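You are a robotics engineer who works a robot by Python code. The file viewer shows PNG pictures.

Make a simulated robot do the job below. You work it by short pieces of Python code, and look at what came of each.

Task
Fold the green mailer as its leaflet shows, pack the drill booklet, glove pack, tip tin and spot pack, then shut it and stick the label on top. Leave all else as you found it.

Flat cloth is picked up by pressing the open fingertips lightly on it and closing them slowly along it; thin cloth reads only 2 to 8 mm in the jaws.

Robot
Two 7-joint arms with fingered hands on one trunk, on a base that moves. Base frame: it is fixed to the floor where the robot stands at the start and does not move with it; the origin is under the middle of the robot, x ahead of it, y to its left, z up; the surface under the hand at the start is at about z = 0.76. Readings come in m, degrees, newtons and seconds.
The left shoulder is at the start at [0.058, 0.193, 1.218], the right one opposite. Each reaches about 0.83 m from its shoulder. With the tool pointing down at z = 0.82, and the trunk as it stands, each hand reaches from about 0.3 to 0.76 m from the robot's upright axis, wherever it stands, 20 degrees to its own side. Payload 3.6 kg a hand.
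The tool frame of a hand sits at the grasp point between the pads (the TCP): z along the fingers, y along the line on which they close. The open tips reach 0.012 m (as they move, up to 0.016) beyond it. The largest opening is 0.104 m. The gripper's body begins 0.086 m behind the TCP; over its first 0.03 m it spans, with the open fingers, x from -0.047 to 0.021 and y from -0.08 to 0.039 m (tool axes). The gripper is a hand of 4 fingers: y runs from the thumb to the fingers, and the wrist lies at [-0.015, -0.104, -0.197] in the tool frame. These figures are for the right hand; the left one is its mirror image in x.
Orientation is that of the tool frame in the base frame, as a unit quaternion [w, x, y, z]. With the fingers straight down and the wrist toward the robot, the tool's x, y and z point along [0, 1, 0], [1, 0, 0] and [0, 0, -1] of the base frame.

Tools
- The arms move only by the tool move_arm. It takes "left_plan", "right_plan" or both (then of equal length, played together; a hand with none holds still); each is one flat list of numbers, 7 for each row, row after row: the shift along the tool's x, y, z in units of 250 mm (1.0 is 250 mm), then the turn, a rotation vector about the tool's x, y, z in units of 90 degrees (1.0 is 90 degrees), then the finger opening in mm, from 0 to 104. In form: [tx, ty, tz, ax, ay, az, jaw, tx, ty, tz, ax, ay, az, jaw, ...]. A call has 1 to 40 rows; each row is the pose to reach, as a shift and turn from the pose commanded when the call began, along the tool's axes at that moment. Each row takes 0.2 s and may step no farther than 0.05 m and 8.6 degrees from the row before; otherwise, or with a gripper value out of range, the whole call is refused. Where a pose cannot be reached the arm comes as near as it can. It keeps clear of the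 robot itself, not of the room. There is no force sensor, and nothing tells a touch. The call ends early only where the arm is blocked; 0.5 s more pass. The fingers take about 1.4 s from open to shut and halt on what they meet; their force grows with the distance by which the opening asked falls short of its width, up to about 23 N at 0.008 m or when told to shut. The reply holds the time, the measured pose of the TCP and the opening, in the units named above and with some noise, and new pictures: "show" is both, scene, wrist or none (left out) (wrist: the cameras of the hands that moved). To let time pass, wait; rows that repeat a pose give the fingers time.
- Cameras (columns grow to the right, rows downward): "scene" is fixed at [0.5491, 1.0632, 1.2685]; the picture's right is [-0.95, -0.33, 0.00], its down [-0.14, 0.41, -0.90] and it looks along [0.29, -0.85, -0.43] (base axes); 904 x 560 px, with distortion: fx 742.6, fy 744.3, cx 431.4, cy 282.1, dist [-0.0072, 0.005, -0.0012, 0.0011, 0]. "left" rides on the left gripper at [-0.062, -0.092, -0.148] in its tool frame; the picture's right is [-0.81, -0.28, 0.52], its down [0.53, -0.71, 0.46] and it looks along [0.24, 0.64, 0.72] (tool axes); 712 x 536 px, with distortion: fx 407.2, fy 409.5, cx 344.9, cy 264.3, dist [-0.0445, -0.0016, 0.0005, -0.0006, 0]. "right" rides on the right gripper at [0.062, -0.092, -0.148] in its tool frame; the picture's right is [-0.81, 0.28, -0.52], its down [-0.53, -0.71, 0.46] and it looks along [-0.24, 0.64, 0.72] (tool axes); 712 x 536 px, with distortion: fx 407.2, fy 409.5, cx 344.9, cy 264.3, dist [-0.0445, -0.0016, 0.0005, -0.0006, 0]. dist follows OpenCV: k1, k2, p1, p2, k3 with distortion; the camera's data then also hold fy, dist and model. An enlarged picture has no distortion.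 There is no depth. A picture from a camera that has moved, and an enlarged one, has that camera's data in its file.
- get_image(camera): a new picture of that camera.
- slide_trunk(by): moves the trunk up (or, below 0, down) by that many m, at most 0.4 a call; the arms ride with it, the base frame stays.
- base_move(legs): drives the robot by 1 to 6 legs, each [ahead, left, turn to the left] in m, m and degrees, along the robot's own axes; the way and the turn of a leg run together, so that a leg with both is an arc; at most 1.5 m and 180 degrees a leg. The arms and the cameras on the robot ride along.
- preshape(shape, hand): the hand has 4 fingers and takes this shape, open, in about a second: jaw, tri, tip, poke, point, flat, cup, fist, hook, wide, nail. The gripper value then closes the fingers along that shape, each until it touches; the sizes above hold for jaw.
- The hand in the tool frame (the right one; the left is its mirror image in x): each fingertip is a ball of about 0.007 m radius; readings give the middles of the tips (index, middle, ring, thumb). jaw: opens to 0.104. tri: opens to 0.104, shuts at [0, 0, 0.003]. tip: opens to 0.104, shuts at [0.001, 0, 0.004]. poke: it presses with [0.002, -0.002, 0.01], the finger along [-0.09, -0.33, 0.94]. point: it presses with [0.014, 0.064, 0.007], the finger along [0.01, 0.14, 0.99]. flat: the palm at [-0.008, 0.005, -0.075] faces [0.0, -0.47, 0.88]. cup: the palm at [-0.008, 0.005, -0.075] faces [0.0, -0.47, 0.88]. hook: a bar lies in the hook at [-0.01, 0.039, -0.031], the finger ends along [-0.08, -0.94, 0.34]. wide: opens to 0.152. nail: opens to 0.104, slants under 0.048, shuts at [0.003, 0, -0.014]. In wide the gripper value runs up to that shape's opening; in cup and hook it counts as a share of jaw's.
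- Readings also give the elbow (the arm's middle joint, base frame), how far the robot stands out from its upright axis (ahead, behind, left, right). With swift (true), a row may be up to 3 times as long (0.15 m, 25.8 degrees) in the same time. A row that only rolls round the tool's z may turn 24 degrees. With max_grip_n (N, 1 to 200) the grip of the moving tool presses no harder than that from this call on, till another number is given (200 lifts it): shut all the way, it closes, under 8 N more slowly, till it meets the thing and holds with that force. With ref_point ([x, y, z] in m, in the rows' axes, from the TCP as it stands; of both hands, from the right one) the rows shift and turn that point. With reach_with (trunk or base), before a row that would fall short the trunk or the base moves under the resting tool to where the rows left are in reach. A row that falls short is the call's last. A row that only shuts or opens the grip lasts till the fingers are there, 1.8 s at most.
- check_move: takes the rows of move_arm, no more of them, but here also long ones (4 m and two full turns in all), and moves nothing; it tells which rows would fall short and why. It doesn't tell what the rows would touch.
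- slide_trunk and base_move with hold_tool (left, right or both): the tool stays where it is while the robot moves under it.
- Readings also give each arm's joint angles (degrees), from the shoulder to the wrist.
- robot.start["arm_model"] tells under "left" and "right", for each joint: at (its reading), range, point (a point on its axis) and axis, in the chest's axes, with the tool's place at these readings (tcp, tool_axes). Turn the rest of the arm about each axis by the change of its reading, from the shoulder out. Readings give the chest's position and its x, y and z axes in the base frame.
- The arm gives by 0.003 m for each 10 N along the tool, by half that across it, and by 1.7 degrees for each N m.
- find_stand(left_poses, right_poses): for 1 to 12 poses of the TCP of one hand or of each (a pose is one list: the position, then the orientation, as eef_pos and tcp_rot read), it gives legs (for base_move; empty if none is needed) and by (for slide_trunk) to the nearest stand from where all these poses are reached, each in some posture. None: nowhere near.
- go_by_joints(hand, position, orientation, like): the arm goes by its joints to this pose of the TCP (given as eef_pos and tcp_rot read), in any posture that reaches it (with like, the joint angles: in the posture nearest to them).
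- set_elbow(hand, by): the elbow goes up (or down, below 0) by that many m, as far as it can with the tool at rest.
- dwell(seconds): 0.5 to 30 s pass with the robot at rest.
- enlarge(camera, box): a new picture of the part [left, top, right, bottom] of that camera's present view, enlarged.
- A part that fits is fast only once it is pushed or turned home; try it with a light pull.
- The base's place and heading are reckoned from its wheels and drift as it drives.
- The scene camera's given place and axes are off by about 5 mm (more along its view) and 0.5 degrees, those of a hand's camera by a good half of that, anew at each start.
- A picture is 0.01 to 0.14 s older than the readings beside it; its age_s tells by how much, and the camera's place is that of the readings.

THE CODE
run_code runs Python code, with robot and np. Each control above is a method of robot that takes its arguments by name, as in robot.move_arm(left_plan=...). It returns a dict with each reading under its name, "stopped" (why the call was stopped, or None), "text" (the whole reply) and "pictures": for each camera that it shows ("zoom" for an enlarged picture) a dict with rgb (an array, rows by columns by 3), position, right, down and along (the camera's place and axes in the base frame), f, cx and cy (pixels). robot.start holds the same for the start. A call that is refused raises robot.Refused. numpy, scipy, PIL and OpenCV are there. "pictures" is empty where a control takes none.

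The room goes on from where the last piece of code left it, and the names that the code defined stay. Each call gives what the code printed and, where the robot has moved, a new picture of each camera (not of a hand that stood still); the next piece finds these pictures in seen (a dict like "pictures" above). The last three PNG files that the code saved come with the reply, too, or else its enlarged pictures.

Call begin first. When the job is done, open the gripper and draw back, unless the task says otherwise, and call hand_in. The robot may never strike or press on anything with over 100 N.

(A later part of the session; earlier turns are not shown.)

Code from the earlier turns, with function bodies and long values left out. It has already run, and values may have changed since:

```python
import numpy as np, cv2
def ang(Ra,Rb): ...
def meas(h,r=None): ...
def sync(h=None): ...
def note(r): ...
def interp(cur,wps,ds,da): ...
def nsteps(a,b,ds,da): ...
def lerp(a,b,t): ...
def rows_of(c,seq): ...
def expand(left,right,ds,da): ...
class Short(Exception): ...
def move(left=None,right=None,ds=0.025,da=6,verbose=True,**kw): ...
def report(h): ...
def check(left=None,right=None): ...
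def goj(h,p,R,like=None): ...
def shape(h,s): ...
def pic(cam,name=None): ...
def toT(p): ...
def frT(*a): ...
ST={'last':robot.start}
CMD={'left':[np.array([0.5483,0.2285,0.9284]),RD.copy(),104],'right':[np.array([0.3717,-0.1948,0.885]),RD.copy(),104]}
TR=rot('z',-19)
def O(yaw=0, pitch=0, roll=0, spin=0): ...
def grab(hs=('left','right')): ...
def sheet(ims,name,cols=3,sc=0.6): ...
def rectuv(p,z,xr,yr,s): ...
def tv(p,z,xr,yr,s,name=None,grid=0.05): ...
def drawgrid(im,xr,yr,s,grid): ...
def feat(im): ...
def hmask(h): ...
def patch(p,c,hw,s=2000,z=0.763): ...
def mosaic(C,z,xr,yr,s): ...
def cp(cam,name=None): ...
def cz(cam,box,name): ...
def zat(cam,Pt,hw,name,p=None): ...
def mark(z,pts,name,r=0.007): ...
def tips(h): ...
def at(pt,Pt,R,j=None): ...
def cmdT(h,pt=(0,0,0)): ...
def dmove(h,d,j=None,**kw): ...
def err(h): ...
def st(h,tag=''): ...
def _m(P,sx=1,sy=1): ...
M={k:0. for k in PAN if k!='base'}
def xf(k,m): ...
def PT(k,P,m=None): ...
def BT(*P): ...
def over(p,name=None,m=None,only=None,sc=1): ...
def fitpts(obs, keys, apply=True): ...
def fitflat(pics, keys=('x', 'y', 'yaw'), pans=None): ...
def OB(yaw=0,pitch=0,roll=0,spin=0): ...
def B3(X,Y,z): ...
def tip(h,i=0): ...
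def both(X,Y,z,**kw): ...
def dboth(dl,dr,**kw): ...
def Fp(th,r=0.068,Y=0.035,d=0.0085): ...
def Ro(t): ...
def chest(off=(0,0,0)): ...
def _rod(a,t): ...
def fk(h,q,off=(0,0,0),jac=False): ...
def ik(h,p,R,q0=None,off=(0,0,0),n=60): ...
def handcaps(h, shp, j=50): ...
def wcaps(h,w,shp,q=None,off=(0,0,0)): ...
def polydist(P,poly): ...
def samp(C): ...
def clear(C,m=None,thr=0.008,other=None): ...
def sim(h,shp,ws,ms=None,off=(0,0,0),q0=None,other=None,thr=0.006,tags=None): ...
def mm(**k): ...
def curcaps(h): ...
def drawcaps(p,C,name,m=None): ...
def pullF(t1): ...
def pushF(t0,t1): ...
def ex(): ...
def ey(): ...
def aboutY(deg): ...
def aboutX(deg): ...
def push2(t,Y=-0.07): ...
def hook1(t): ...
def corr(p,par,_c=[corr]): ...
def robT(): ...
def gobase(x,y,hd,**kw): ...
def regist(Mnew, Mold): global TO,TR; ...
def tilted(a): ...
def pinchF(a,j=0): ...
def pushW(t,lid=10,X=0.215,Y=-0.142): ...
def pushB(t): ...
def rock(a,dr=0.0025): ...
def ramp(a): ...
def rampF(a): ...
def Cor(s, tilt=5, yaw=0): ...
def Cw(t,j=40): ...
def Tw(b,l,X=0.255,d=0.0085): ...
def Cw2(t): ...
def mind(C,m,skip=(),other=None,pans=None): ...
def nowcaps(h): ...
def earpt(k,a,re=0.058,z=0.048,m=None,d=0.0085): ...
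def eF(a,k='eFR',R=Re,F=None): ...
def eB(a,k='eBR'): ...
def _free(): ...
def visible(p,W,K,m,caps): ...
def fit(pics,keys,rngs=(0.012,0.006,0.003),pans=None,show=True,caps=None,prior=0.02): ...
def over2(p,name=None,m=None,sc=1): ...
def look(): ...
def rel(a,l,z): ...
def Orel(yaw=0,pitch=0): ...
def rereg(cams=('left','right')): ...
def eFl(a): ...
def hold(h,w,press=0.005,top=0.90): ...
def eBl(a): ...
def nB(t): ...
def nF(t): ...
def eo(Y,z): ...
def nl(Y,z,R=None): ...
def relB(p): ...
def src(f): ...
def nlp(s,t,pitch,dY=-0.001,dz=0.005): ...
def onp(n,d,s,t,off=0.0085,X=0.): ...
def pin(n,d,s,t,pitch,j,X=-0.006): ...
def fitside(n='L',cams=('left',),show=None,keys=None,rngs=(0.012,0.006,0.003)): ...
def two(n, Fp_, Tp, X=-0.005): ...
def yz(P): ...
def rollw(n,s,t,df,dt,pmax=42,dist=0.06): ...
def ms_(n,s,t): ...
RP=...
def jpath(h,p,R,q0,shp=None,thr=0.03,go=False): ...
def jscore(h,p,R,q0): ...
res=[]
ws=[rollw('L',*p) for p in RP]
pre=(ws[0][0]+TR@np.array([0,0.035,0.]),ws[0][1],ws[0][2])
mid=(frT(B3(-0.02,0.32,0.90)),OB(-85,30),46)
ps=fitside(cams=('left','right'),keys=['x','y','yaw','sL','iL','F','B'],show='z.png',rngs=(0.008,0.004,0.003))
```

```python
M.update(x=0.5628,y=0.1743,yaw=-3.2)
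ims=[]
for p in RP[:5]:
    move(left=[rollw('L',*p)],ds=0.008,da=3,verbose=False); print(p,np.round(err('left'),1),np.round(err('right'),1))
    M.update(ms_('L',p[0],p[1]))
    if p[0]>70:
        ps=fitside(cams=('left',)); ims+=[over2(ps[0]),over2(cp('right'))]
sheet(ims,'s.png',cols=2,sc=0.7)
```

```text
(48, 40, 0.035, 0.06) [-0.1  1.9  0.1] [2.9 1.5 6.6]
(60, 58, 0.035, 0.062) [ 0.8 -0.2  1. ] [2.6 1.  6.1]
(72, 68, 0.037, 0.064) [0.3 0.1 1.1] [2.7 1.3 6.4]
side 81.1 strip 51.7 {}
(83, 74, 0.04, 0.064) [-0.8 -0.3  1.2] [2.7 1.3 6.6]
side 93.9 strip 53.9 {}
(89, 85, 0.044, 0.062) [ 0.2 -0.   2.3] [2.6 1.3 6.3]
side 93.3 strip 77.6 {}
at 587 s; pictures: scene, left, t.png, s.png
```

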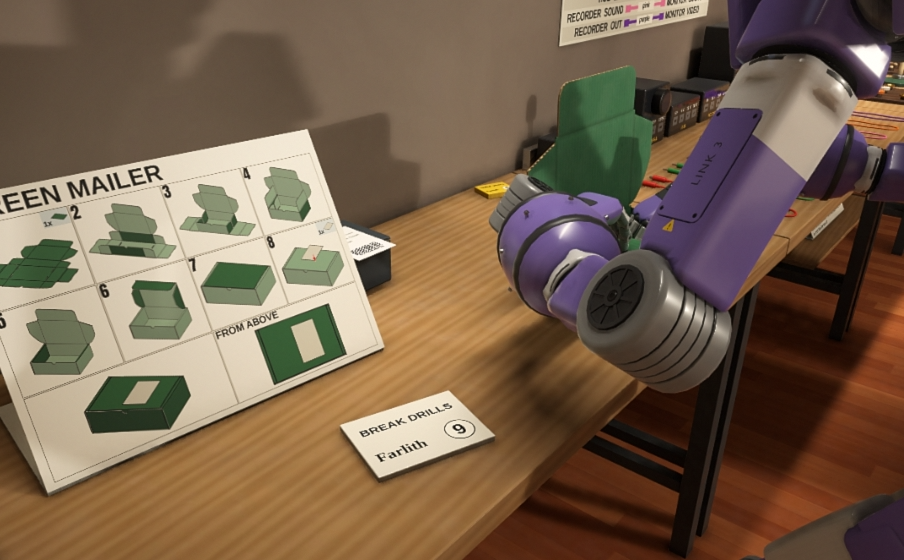

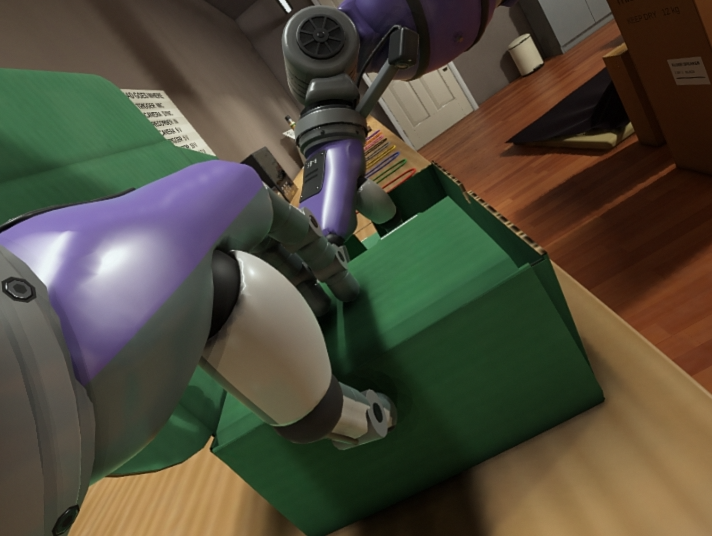

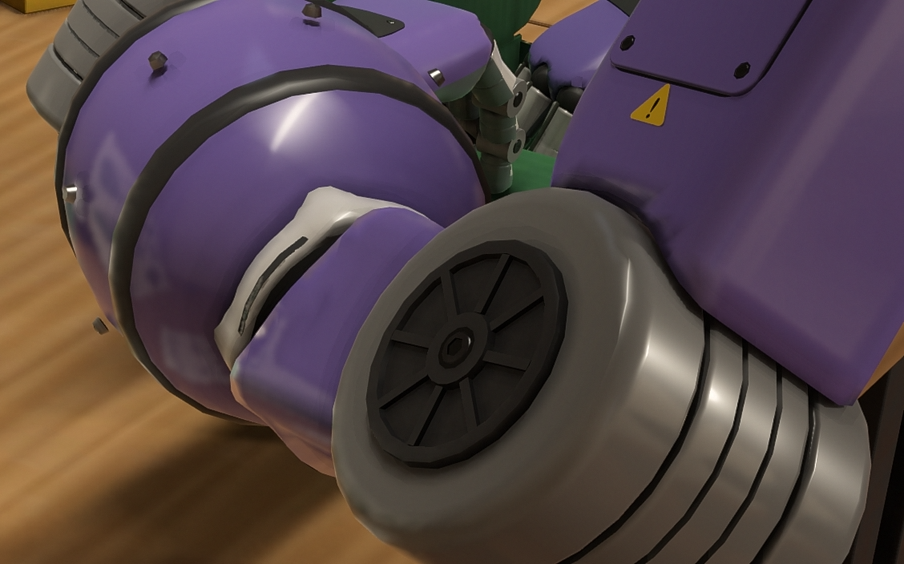

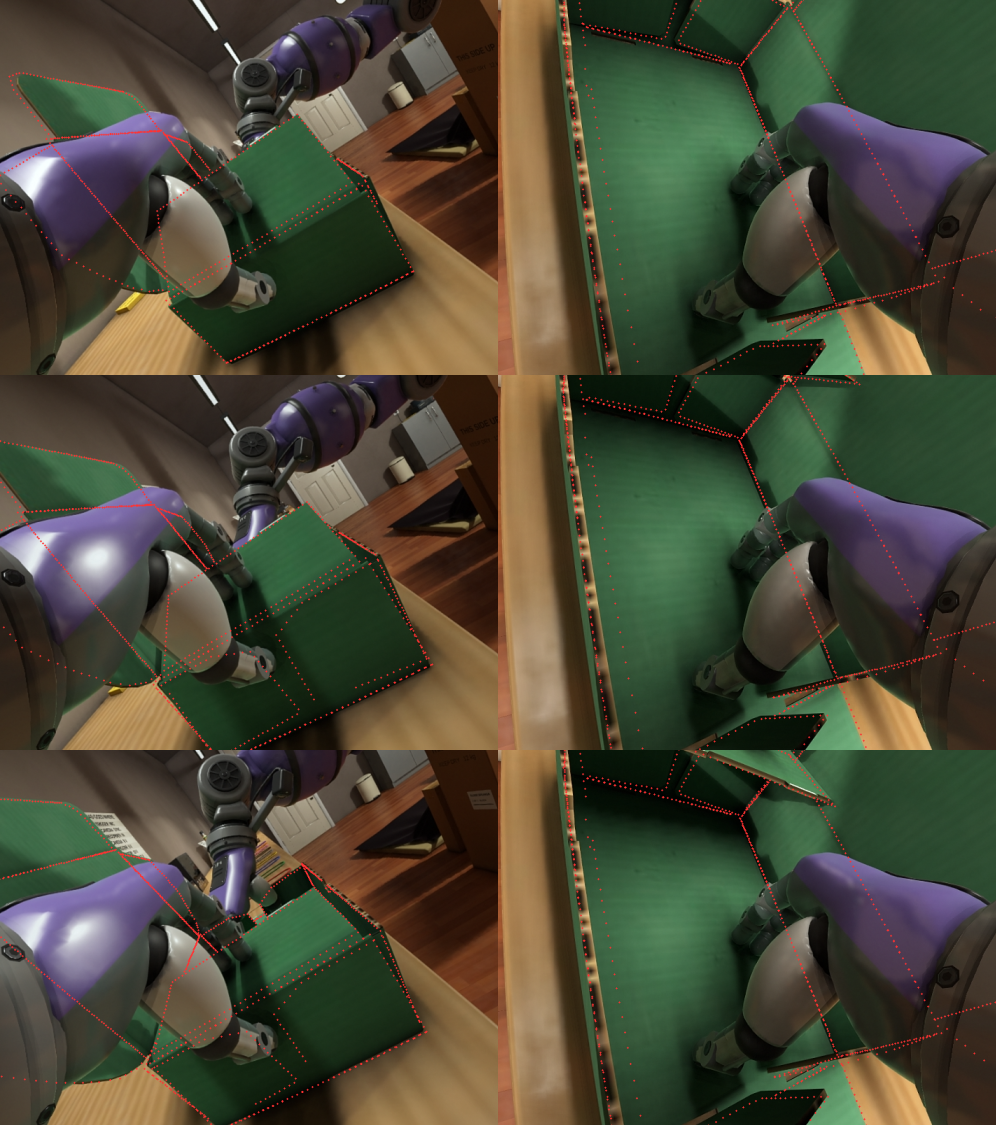

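```python
ims=[]
for p in RP[5:8]:
    move(left=[rollw('L',*p)],ds=0.006,da=3,verbose=False); print(p,np.round(err('left'),1),np.round(err('right'),1),ST['last']['left_opening'],relB(toT(tips('left')))[[0,3]])
    M.update(ms_('L',p[0]+1,p[1]-2)); ims+=[cp('left'),cp('right')]
fit(ims[-2:],['sL','iL'])
sheet(ims,'s.png',cols=2,sc=0.7)
```

```text
(89.5, 100, 0.046, 0.058) [1.3 0.9 1.9] [2.9 1.2 6.6] 0.0498 [[-0.0095  0.0745  0.0815]
 [-0.0036  0.137   0.0591]]
(89.5, 120, 0.046, 0.053) [ 1.2 -0.3  1.3] [2.7 1.3 6.9] 0.0437 [[-0.0099  0.0772  0.0631]
 [-0.0034  0.1352  0.0546]]
(89.5, 140, 0.044, 0.047) [ 0.5 -0.   2.4] [3.  1.4 6.4] 0.0333 [[-0.0103  0.0876  0.0503]
 [-0.0057  0.1312  0.0501]]
fit {'sL': 91.7, 'iL': 51.3} med 1.10 {'F': 46, 'eFL': 17, 'eBL': 17, 'sL': 30, 'tL': 2, 'eFR': 42, 'eBR': 13, 'wR': 32, 'iR': 1, 'wL': 1, 'iL': 45, 'sR': 9}
at 591 s; pictures: scene, left, s.png
```

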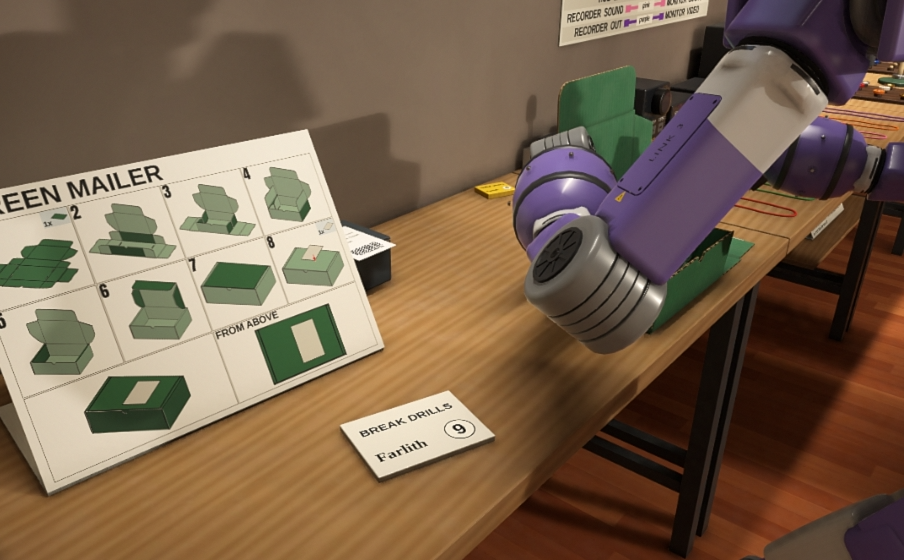

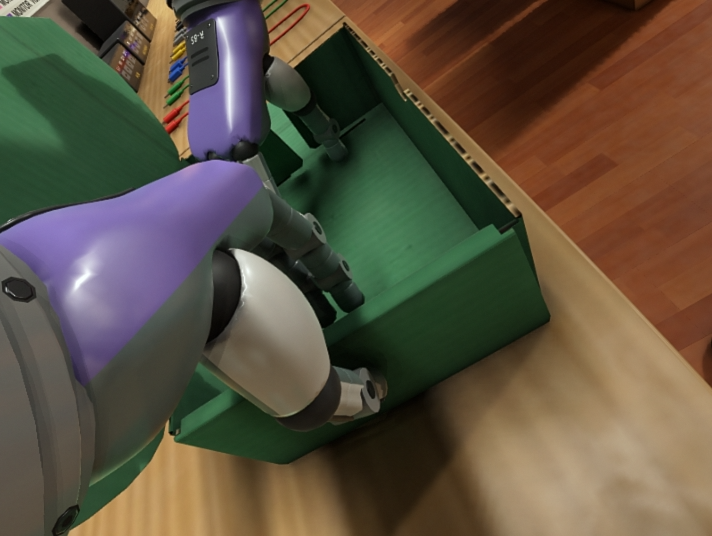

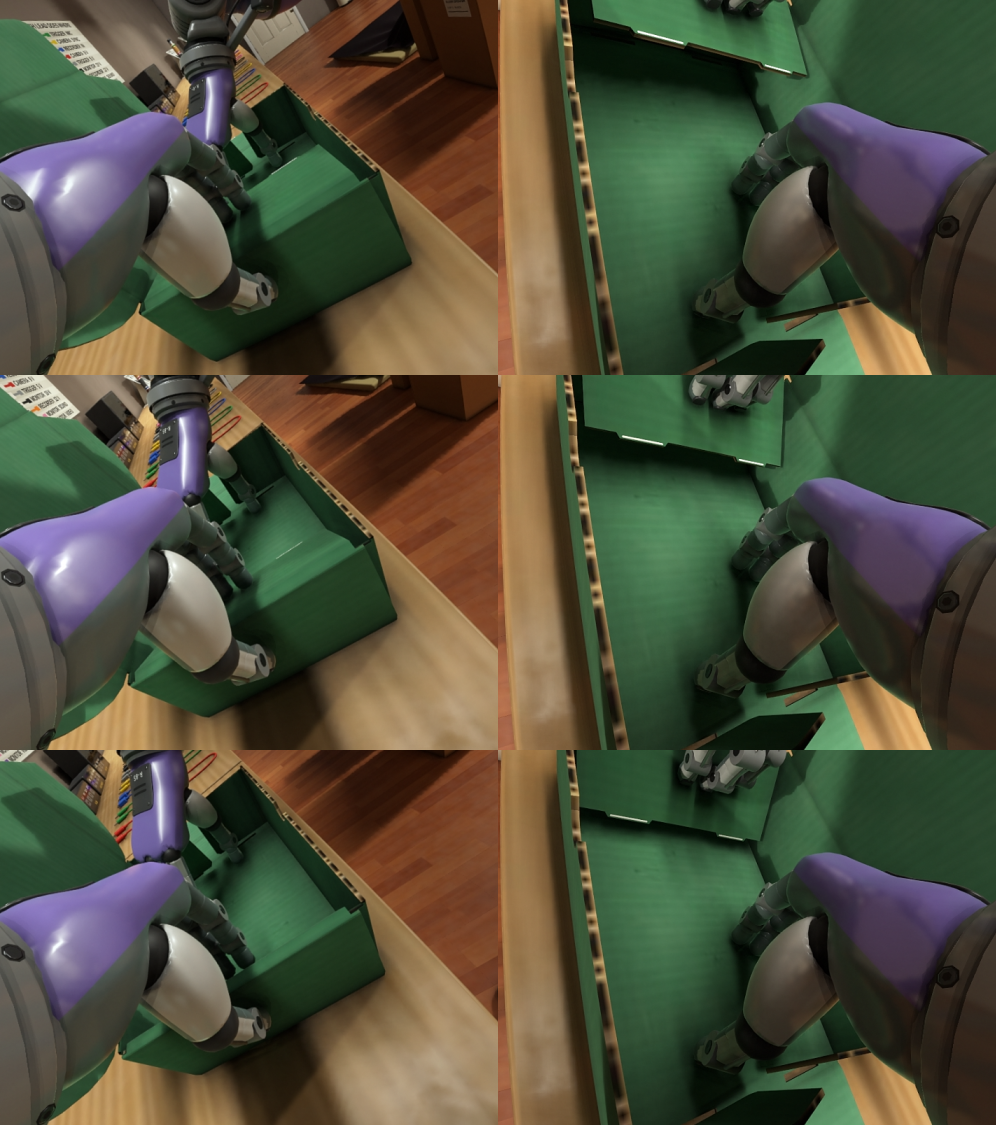

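```python
ims=[]
def wall(n,z,j,pitch=0,X=-0.005,Y=0.1238):
    sg=1 if n=='L' else -1
    return at((0,0,0.003),B3(X,sg*Y,z),OB(-90*sg,pitch),j)
for w in [rollw('L',89,158,0.042,0.041),wall('L',0.800,12,Y=0.1225),wall('L',0.798,0)]:
    move(left=[w],ds=0.004,da=3,verbose=False); print(np.round(err('left'),1),np.round(err('right'),1),ST['last']['left_opening'],relB(toT(tips('left')))[[0,3]])
    ims+=[zat('right',B3(0,0.115,0.77),170,'/tmp/t.png')]
ims.append(cp('left'))
sheet(ims,'s.png',cols=2,sc=0.7)
```

```text
[-0.3  0.2  1.5] [4.  1.7 6.8] 0.0253 [[-0.0114  0.0993  0.0415]
 [-0.0048  0.1303  0.0442]]
[-0.  -3.6  4.4] [3.6 1.7 6.9] 0.0216 [[-0.0103  0.0998  0.0418]
 [-0.0051  0.1291  0.0444]]
[-1.  -3.3  7.8] [2.5 2.6 6.5] 0.0209 [[-0.0113  0.1013  0.0432]
 [-0.006   0.1307  0.0457]]
at 594 s; pictures: scene, left, t.png, s.png
```

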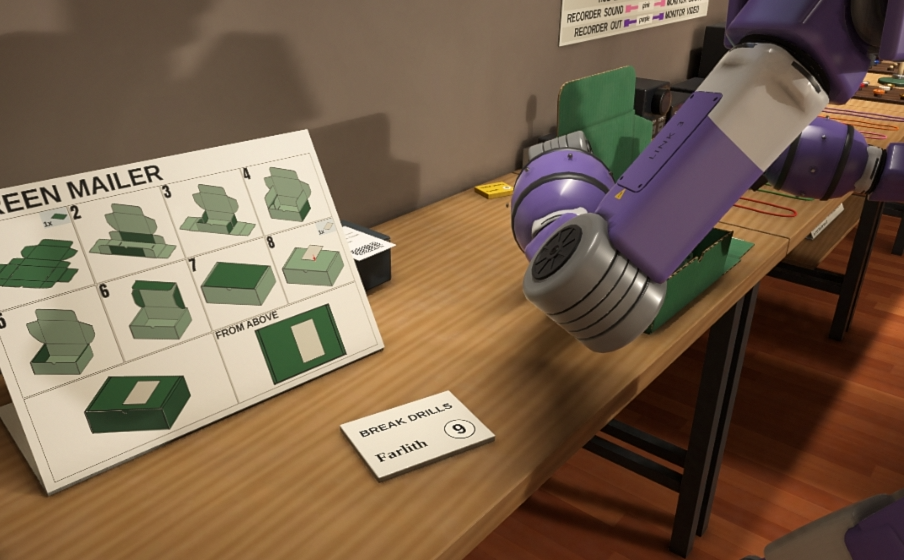

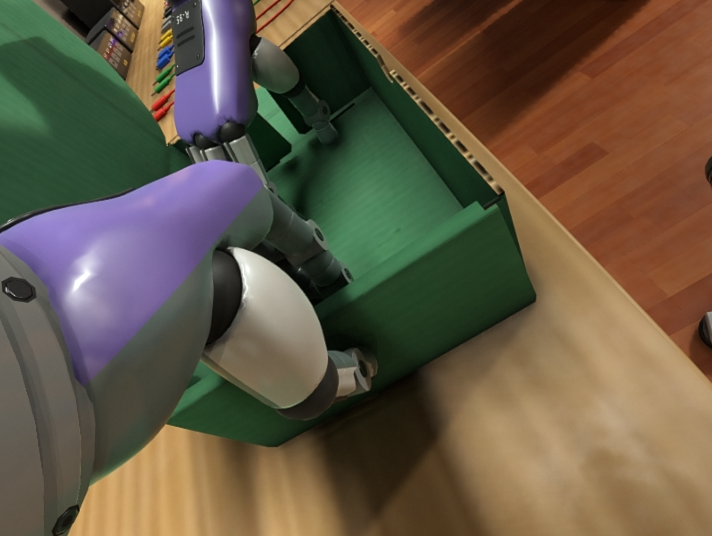

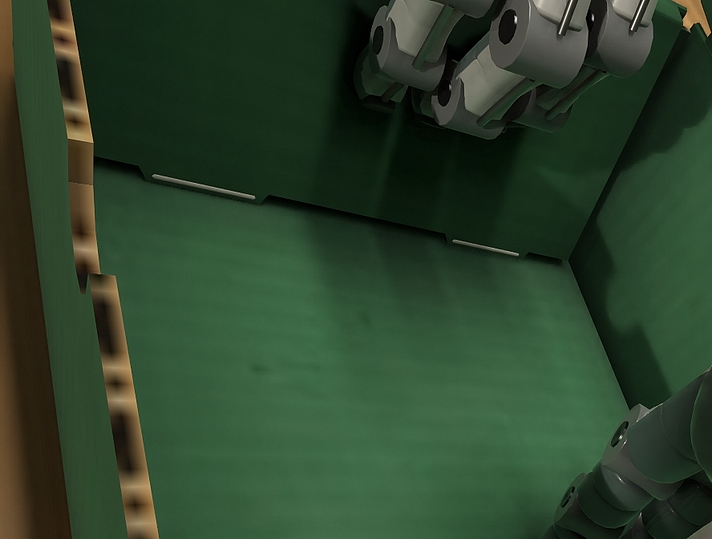

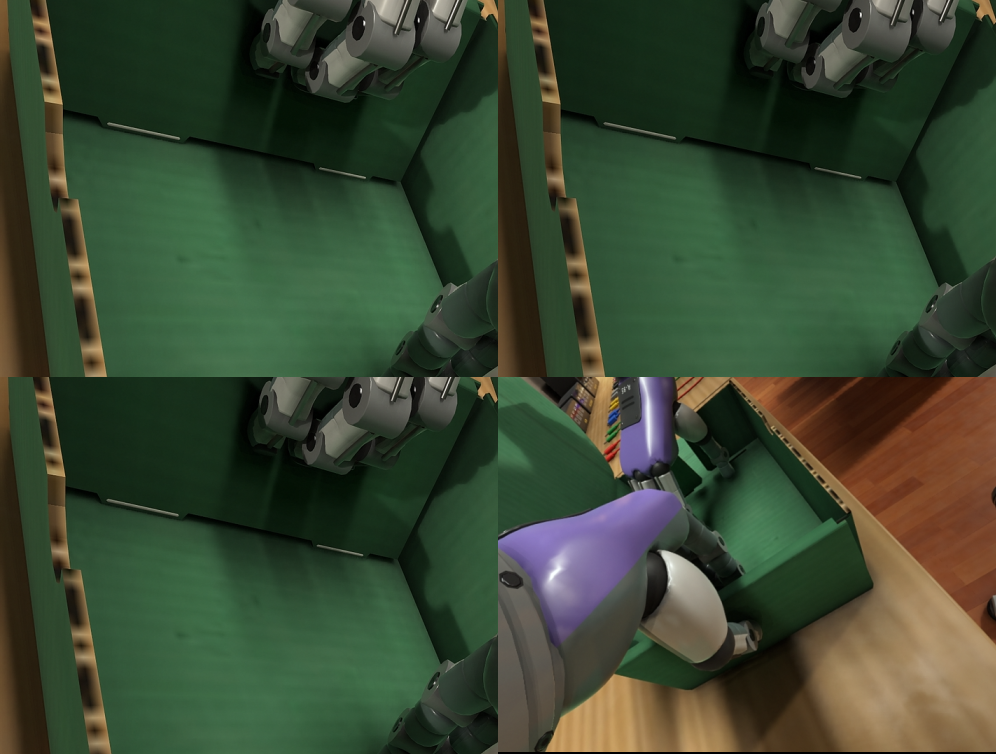

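```python
move(left=[wall('L',0.806,26,Y=0.1150)],ds=0.004,verbose=False); print(np.round(err('left'),1),ST['last']['left_opening'],relB(toT(tips('left'))))
move(left=[wall('L',0.795,30,Y=0.1135),wall('L',0.783,32,Y=0.112)],ds=0.004,verbose=False); print(np.round(err('left'),1),ST['last']['left_opening'],relB(toT(tips('left'))))
ims=[zat('right',B3(0,0.115,0.77),170,'/tmp/t.png')]
for w in [wall('L',0.7835,22,Y=0.1165),wall('L',0.784,12,Y=0.1205),wall('L',0.7845,0,Y=0.123)]:
    move(left=[w],ds=0.002,da=3,verbose=False); print(np.round(err('left'),1),np.round(err('right'),1),ST['last']['left_opening'],relB(toT(tips('left')))[[0,3]])
    ims+=[zat('right',B3(0,0.115,0.77),170,'/tmp/t.png')]
sheet(ims,'s.png',cols=2,sc=0.8)
```

```text
[-0.7  1.2 -0.5] 0.0265 [[-0.0111  0.0952  0.0419]
 [ 0.0047  0.0947  0.0433]
 [ 0.0218  0.0959  0.0464]
 [-0.0058  0.1319  0.0442]]
[-0.4 -0.8  0.7] 0.0312 [[-0.0113  0.0884  0.0206]
 [ 0.0062  0.0883  0.0207]
 [ 0.0218  0.0876  0.0241]
 [-0.0061  0.1348  0.0219]]
[-0.6 -1.6  0.3] [3.2 2.3 6.1] 0.0244 [[-0.0116  0.0957  0.0213]
 [-0.0054  0.1284  0.0236]]
[-0.7 -0.6 -0.5] [2.9 2.8 6.2] 0.0189 [[-0.0128  0.1051  0.0216]
 [-0.0066  0.1296  0.0233]]
[0.7 0.1 0.4] [3.3 2.3 6. ] 0.0111 [[-0.0088  0.1121  0.0228]
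 [-0.0045  0.1303  0.0242]]
at 600 s; pictures: scene, left, t.png, s.png
```

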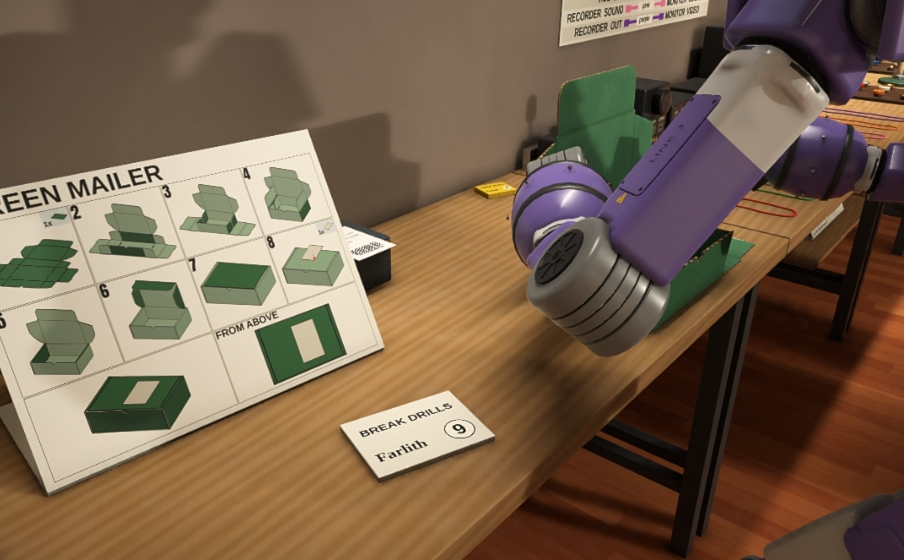

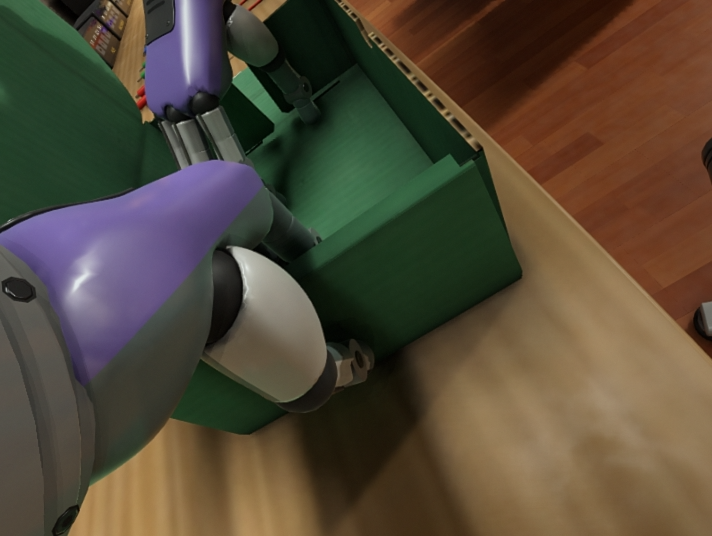

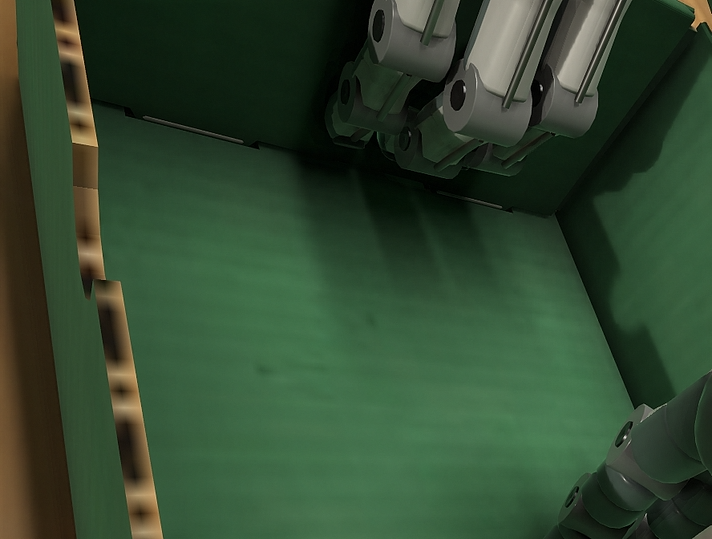

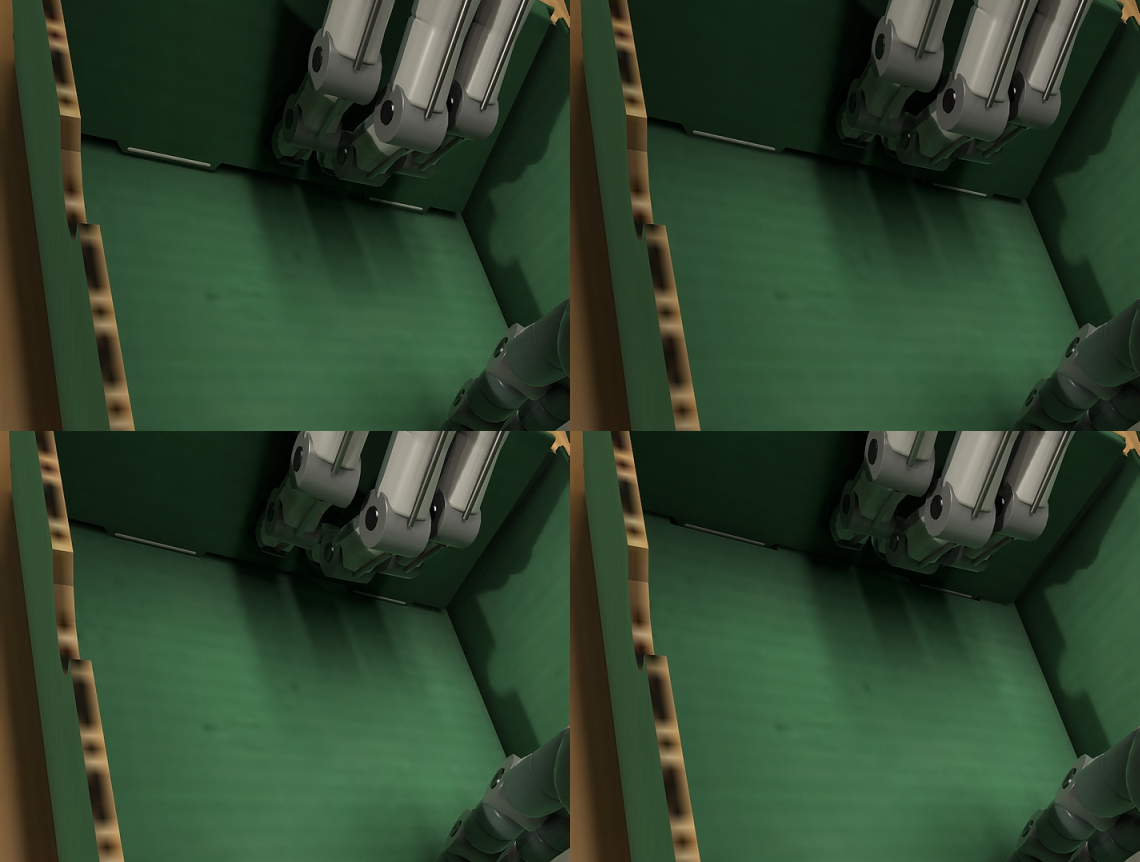

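```python
a=zat('right',B3(-0.04,0.12,0.765),65,'/tmp/t.png')
move(left=[wall('L',0.7845,36,Y=0.122)],verbose=False)
b=zat('right',B3(-0.04,0.12,0.765),65,'/tmp/t.png')
move(left=[wall('L',0.87,36,Y=0.123)],ds=0.015)
c=zat('right',B3(0.0,0.12,0.78),170,'/tmp/t.png'); d=zat('right',B3(0.04,0.12,0.765),65,'/tmp/t.png')
sheet([a,b,c,d],'s.png',cols=2,sc=0.8)
M.update(ms_('L',90,180)); fit([cp('left'),cp('right')],['x','y','yaw','sL','iL','F','B'])
```

```text
left T [0.565  0.2984 0.8727] err mm [ 0.4  1.  -0.3] ang 0.2 open 0.0378 J [23.3, 48.7, -11.1, 128.1, 67.3, -73.7, -27.8]
fit {'x': 0.5627, 'y': 0.1725, 'yaw': -3.0, 'sL': 89.9, 'iL': 90.9, 'F': 87.5, 'B': 86.2} med 0.43 {'F': 49, 'tuck': 5, 'eBL': 16, 'wL': 16, 'sL': 42, 'tL': 2, 'eFR': 29, 'eBR': 9, 'wR': 31, 'iR': 14, 'eFL': 6, 'iL': 43, 'sR': 8}
at 603 s; pictures: scene, left, t.png, s.png
```

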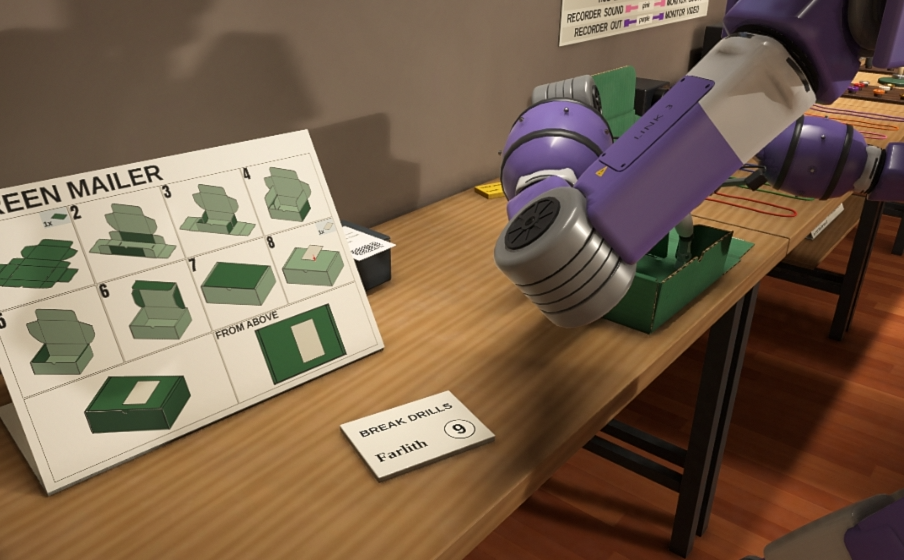

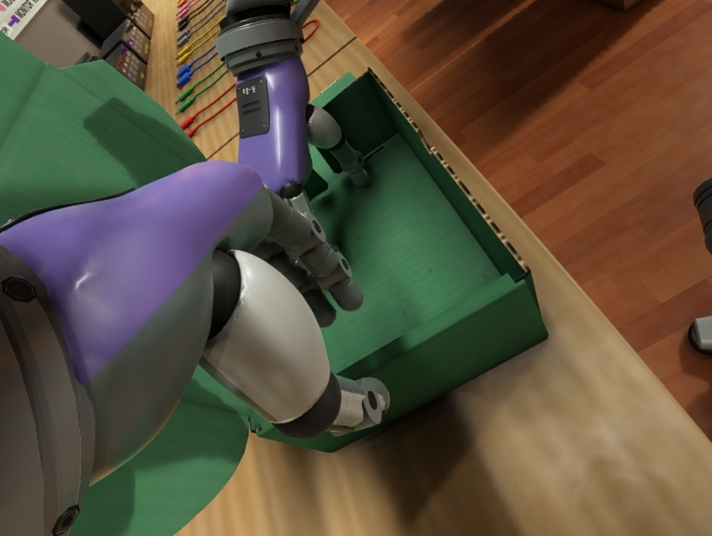

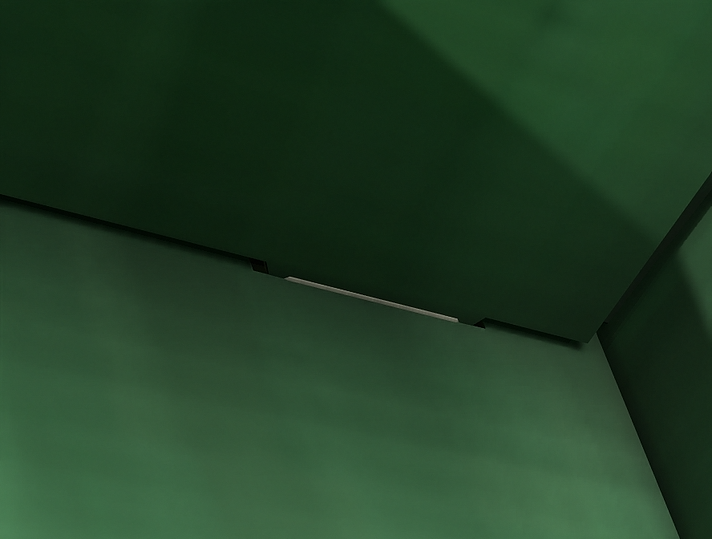

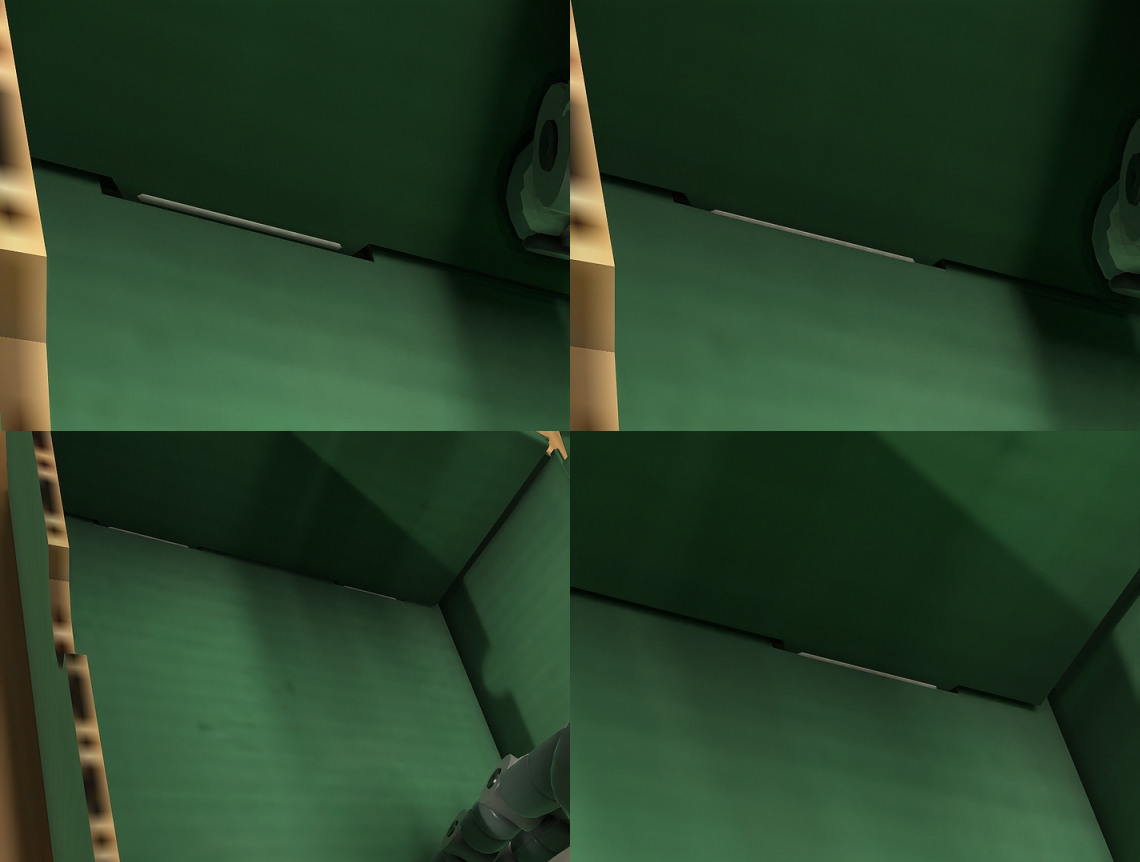

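```python
move(left=[(frT(B3(-0.01,0.15,0.90)),OB(-85,0),60)],right=[(frT(B3(-0.005,-0.05,0.80)),None,60)],verbose=False)
move(right=[(frT(B3(-0.005,-0.05,0.89)),None,60)]); sync()
P=look(); fit([P['left'],P['right'],P['scene']],['x','y','yaw','F','B','lid','eFR','eBR','wL','wR','tuck']); over2(P['right'],'r.png')
c=robT(); gobase(0.05,c[1],c[2]); print(cmdT('left'),cmdT('right'))
LK=[30,35,-15,130,25,-85,25]
for h,s in (('right',-1),('left',1)):
    jpath(h,rel(0.40,0.28*s,0.93),Orel(),LK)
```

```text
right T [0.5563 0.1233 0.8903] err mm [1.2 0.5 0.3] ang 0.3 open 0.0584 J [58.7, 21.5, -43.1, 107.3, 56.7, -81.3, -21.6]
fit {'x': 0.5614, 'y': 0.17, 'yaw': -2.9, 'F': 86.3, 'B': 88.4, 'lid': -6.0, 'eFR': 96.3, 'eBR': 104.3, 'wL': 3.5, 'wR': -1.5, 'tuck': 12.7} med 0.86 {'F': 67, 'tuck': 44, 'eFL': 21, 'eBL': 21, 'wL': 20, 'sL': 41, 'tL': 3, 'eFR': 83, 'eBR': 25, 'wR': 27, 'iR': 64, 'iL': 60, 'sR': 23, 'tR': 1}
base [  0.0463   0.3177 -29.2773] None
[0.4425 0.3239 0.8992] [0.4375 0.1225 0.8904]
q [ 18.  47.   6. 137.  37. -87.  29.] e 0.0000 min clear 0.035 F:f2
q [ 19.  47.   4. 138.  36. -88.  30.] e 0.0000 min clear 0.048 tL:f2
at 607 s; pictures: scene, right, left, r.png
```

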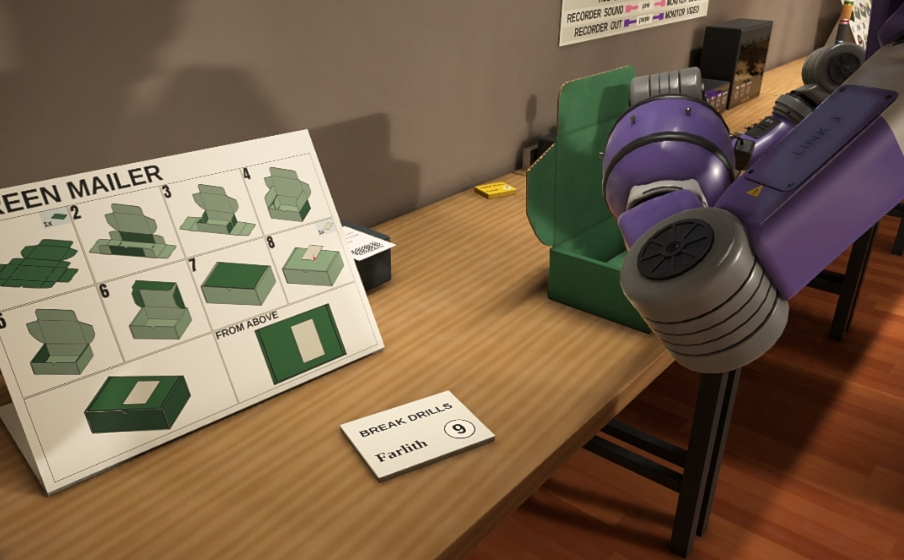

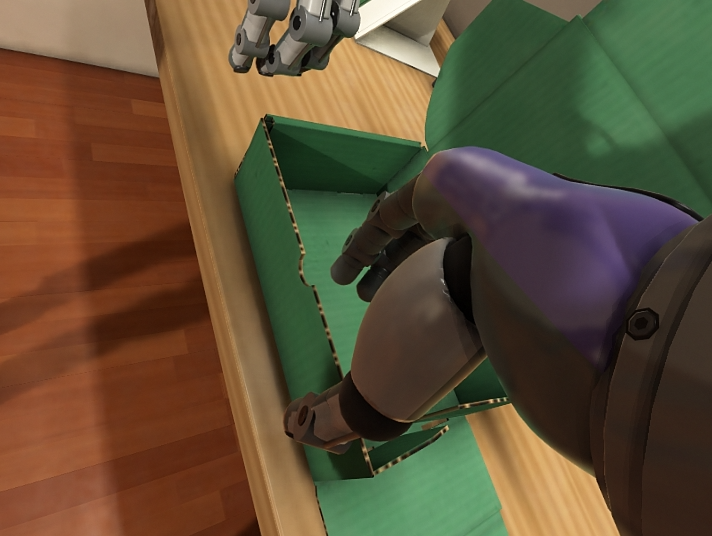

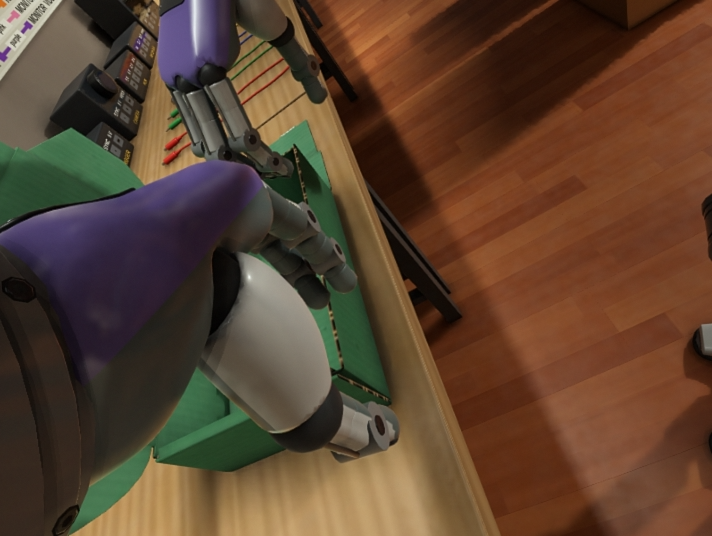

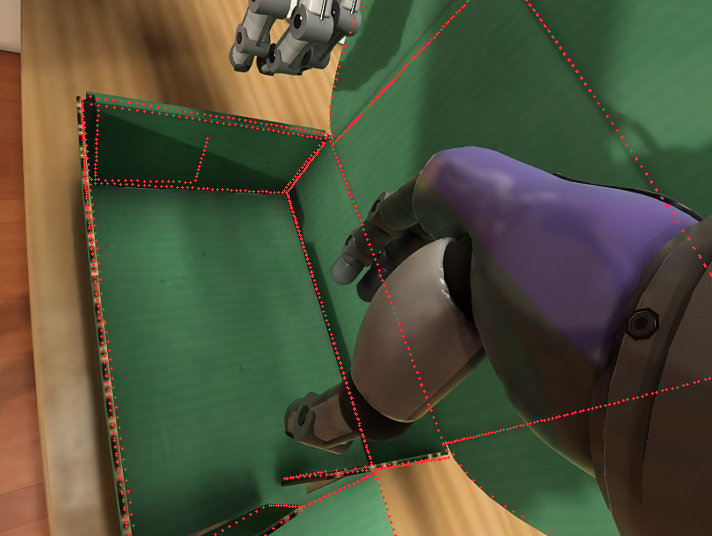

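```python
M.update(x=0.5625,y=0.1722,yaw=-3.0,F=87,B=87,lid=-1,tuck=2)
move(left=[(rel(0.42,0.26,0.93),Orel(-10),60)],right=[(rel(0.42,-0.26,0.93),Orel(10),60)])
print(cmdT('left'),cmdT('right'))
gobase(0.04,0.024,30); print(cmdT('left'),cmdT('right'))
move(left=[(frT(0.42,0.24,0.91),OB(-30),70)],right=[(frT(0.45,-0.10,0.90),OB(60),60)])
P=look()
sheet([over2(P['left']),over2(P['right'])],'s.png',cols=2,sc=0.9)
```

```text
left T [0.5412 0.3381 0.9297] err mm [ 1.4 -1.  -0.3] ang 0.1 open 0.0579 J [25.4, 45.8, 0.0, 133.3, 41.2, -85.5, 21.3]
right T [ 0.2844 -0.1132  0.9289] err mm [-1.1  1.3 -1.1] ang 0.3 open 0.0584 J [23.9, 52.3, -1.6, 133.3, 43.4, -80.3, 25.4]
[0.5398 0.3391 0.93  ] [ 0.2855 -0.1145  0.93  ]
base [ 0.039   0.0196 31.1227] None
[0.2645 0.4572 0.9299] [0.5326 0.0136 0.9289]
left T [0.4208 0.2396 0.9101] err mm [ 0.8 -0.4  0.1] ang 0.4 open 0.0674 J [57.0, 20.8, -39.9, 113.0, 48.8, -84.8, -8.7]
right T [ 0.4504 -0.1016  0.9001] err mm [ 0.4 -1.6  0.1] ang 0.1 open 0.0584 J [-23.4, 44.7, 39.3, 139.9, 65.7, -65.3, -12.1]
at 619 s; pictures: scene, right, left, s.png
```

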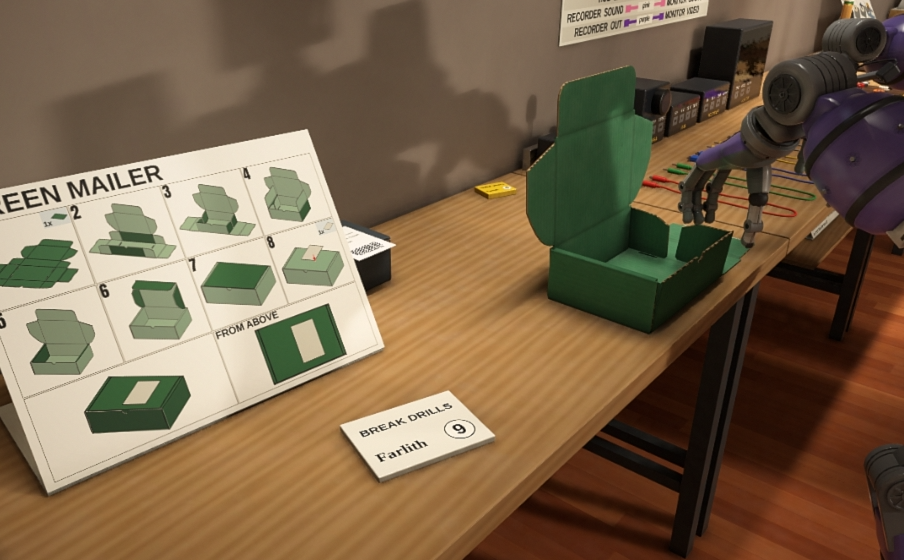

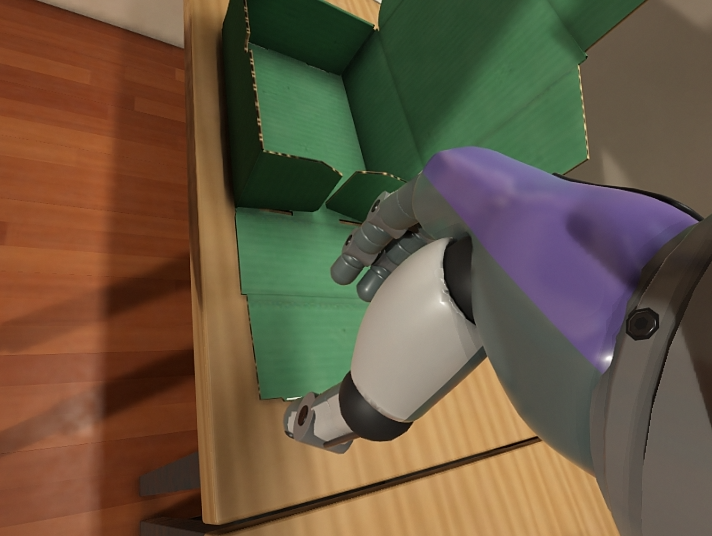

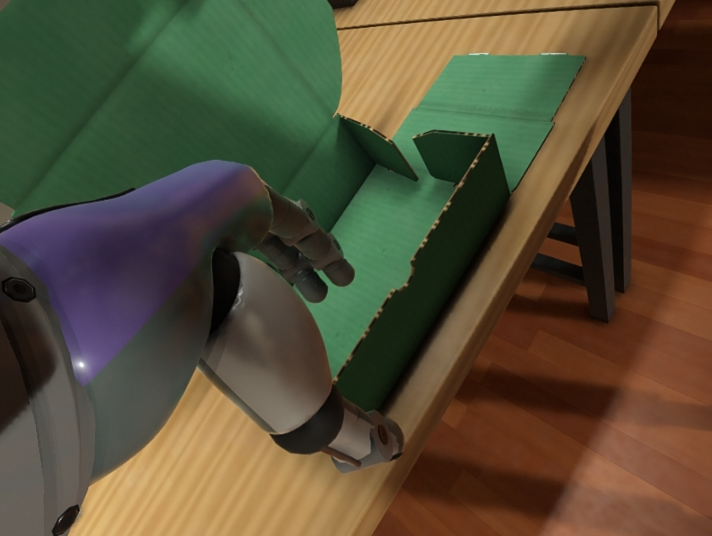

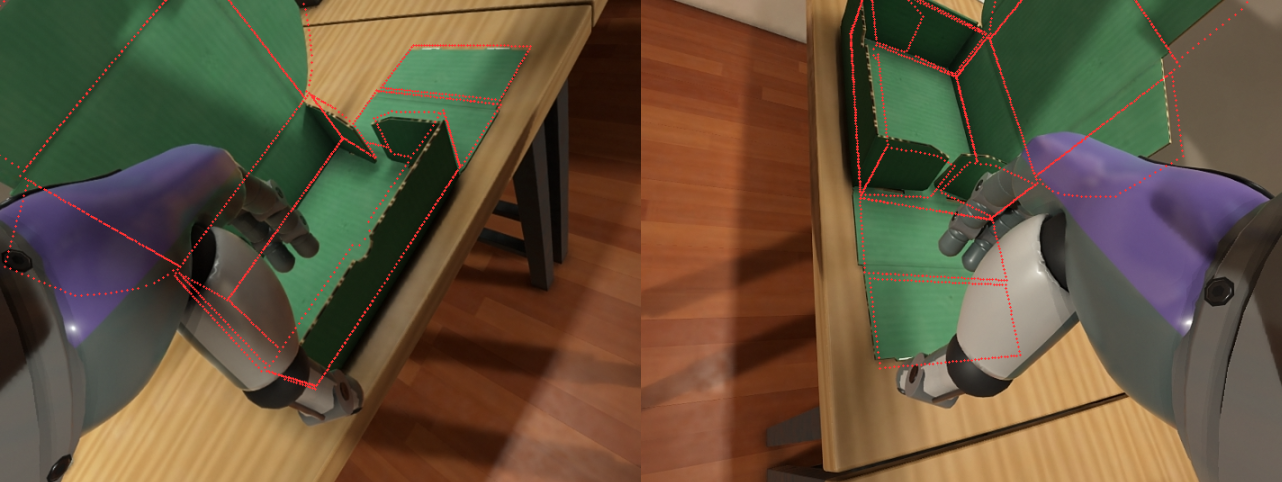

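```python
P=rereg()
gobase(0.158,0.06,25); print(cmdT('left'),cmdT('right'))
move(left=[(frT(B3(-0.03,0.04,0.90)),OB(-55),70)],right=[(frT(B3(-0.02,-0.26,0.88)),OB(80),46)])
P=rereg(); fit([P['left'],P['right']],['x','y','yaw','F','B','lid','eFR','eBR','wR','tuck'])
sheet([over2(P['left']),over2(P['right'])],'s.png',cols=2,sc=0.9); print(robT())
```

```text
fit {'x': 0.5533, 'y': 0.1815, 'yaw': -1.1} med 0.96 {'F': 70, 'eFR': 67, 'eBR': 64, 'wR': 33, 'sR': 41, 'tR': 3, 'iR': 77, 'tuck': 8, 'eFL': 7, 'eBL': 15, 'wL': 6, 'sL': 17, 'tL': 1, 'iL': 39}
drift -9.188171822443692 9.315152565923551 1.944283219573045
base [ 0.1629  0.0641 25.3785] None
[0.5626 0.2439 0.9111] [ 0.5591 -0.099   0.901 ]
left T [0.5352 0.2128 0.8988] err mm [ 0.5 -0.9 -1.2] ang 0.5 open 0.0674 J [57.4, 21.4, -43.3, 112.4, 59.2, -84.5, -24.4]
right T [ 0.5266 -0.0876  0.88  ] err mm [-2.3 -1.2  0. ] ang 0.3 open 0.0465 J [-26.2, 49.9, 35.5, 135.4, 80.3, -63.3, -39.9]
fit {'x': 0.5648, 'y': 0.1736, 'yaw': -3.1} med 1.14 {'F': 42, 'tuck': 10, 'eFL': 19, 'wL': 24, 'tL': 2, 'iL': 86, 'eFR': 74, 'eBR': 53, 'wR': 52, 'sR': 35, 'tR': 3, 'iR': 110, 'eBL': 15, 'sL': 25}
drift 2.286940644826485 1.4185571542442987 -0.11839539797749765
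fit {'x': 0.5622, 'y': 0.1721, 'yaw': -2.9, 'F': 87.4, 'B': 85.0, 'lid': 2.5, 'eFR': 98.1, 'eBR': 102.0, 'wR': -0.7, 'tuck': 1.9} med 0.80 {'F': 44, 'tuck': 10, 'eFL': 21, 'eBL': 13, 'wL': 24, 'tL': 2, 'iL': 85, 'eFR': 75, 'eBR': 50, 'wR': 51, 'sR': 34, 'tR': 3, 'iR': 110, 'sL': 24}
[ 0.1608  0.0619 25.4968]
at 623 s; pictures: scene, right, left, s.png
```

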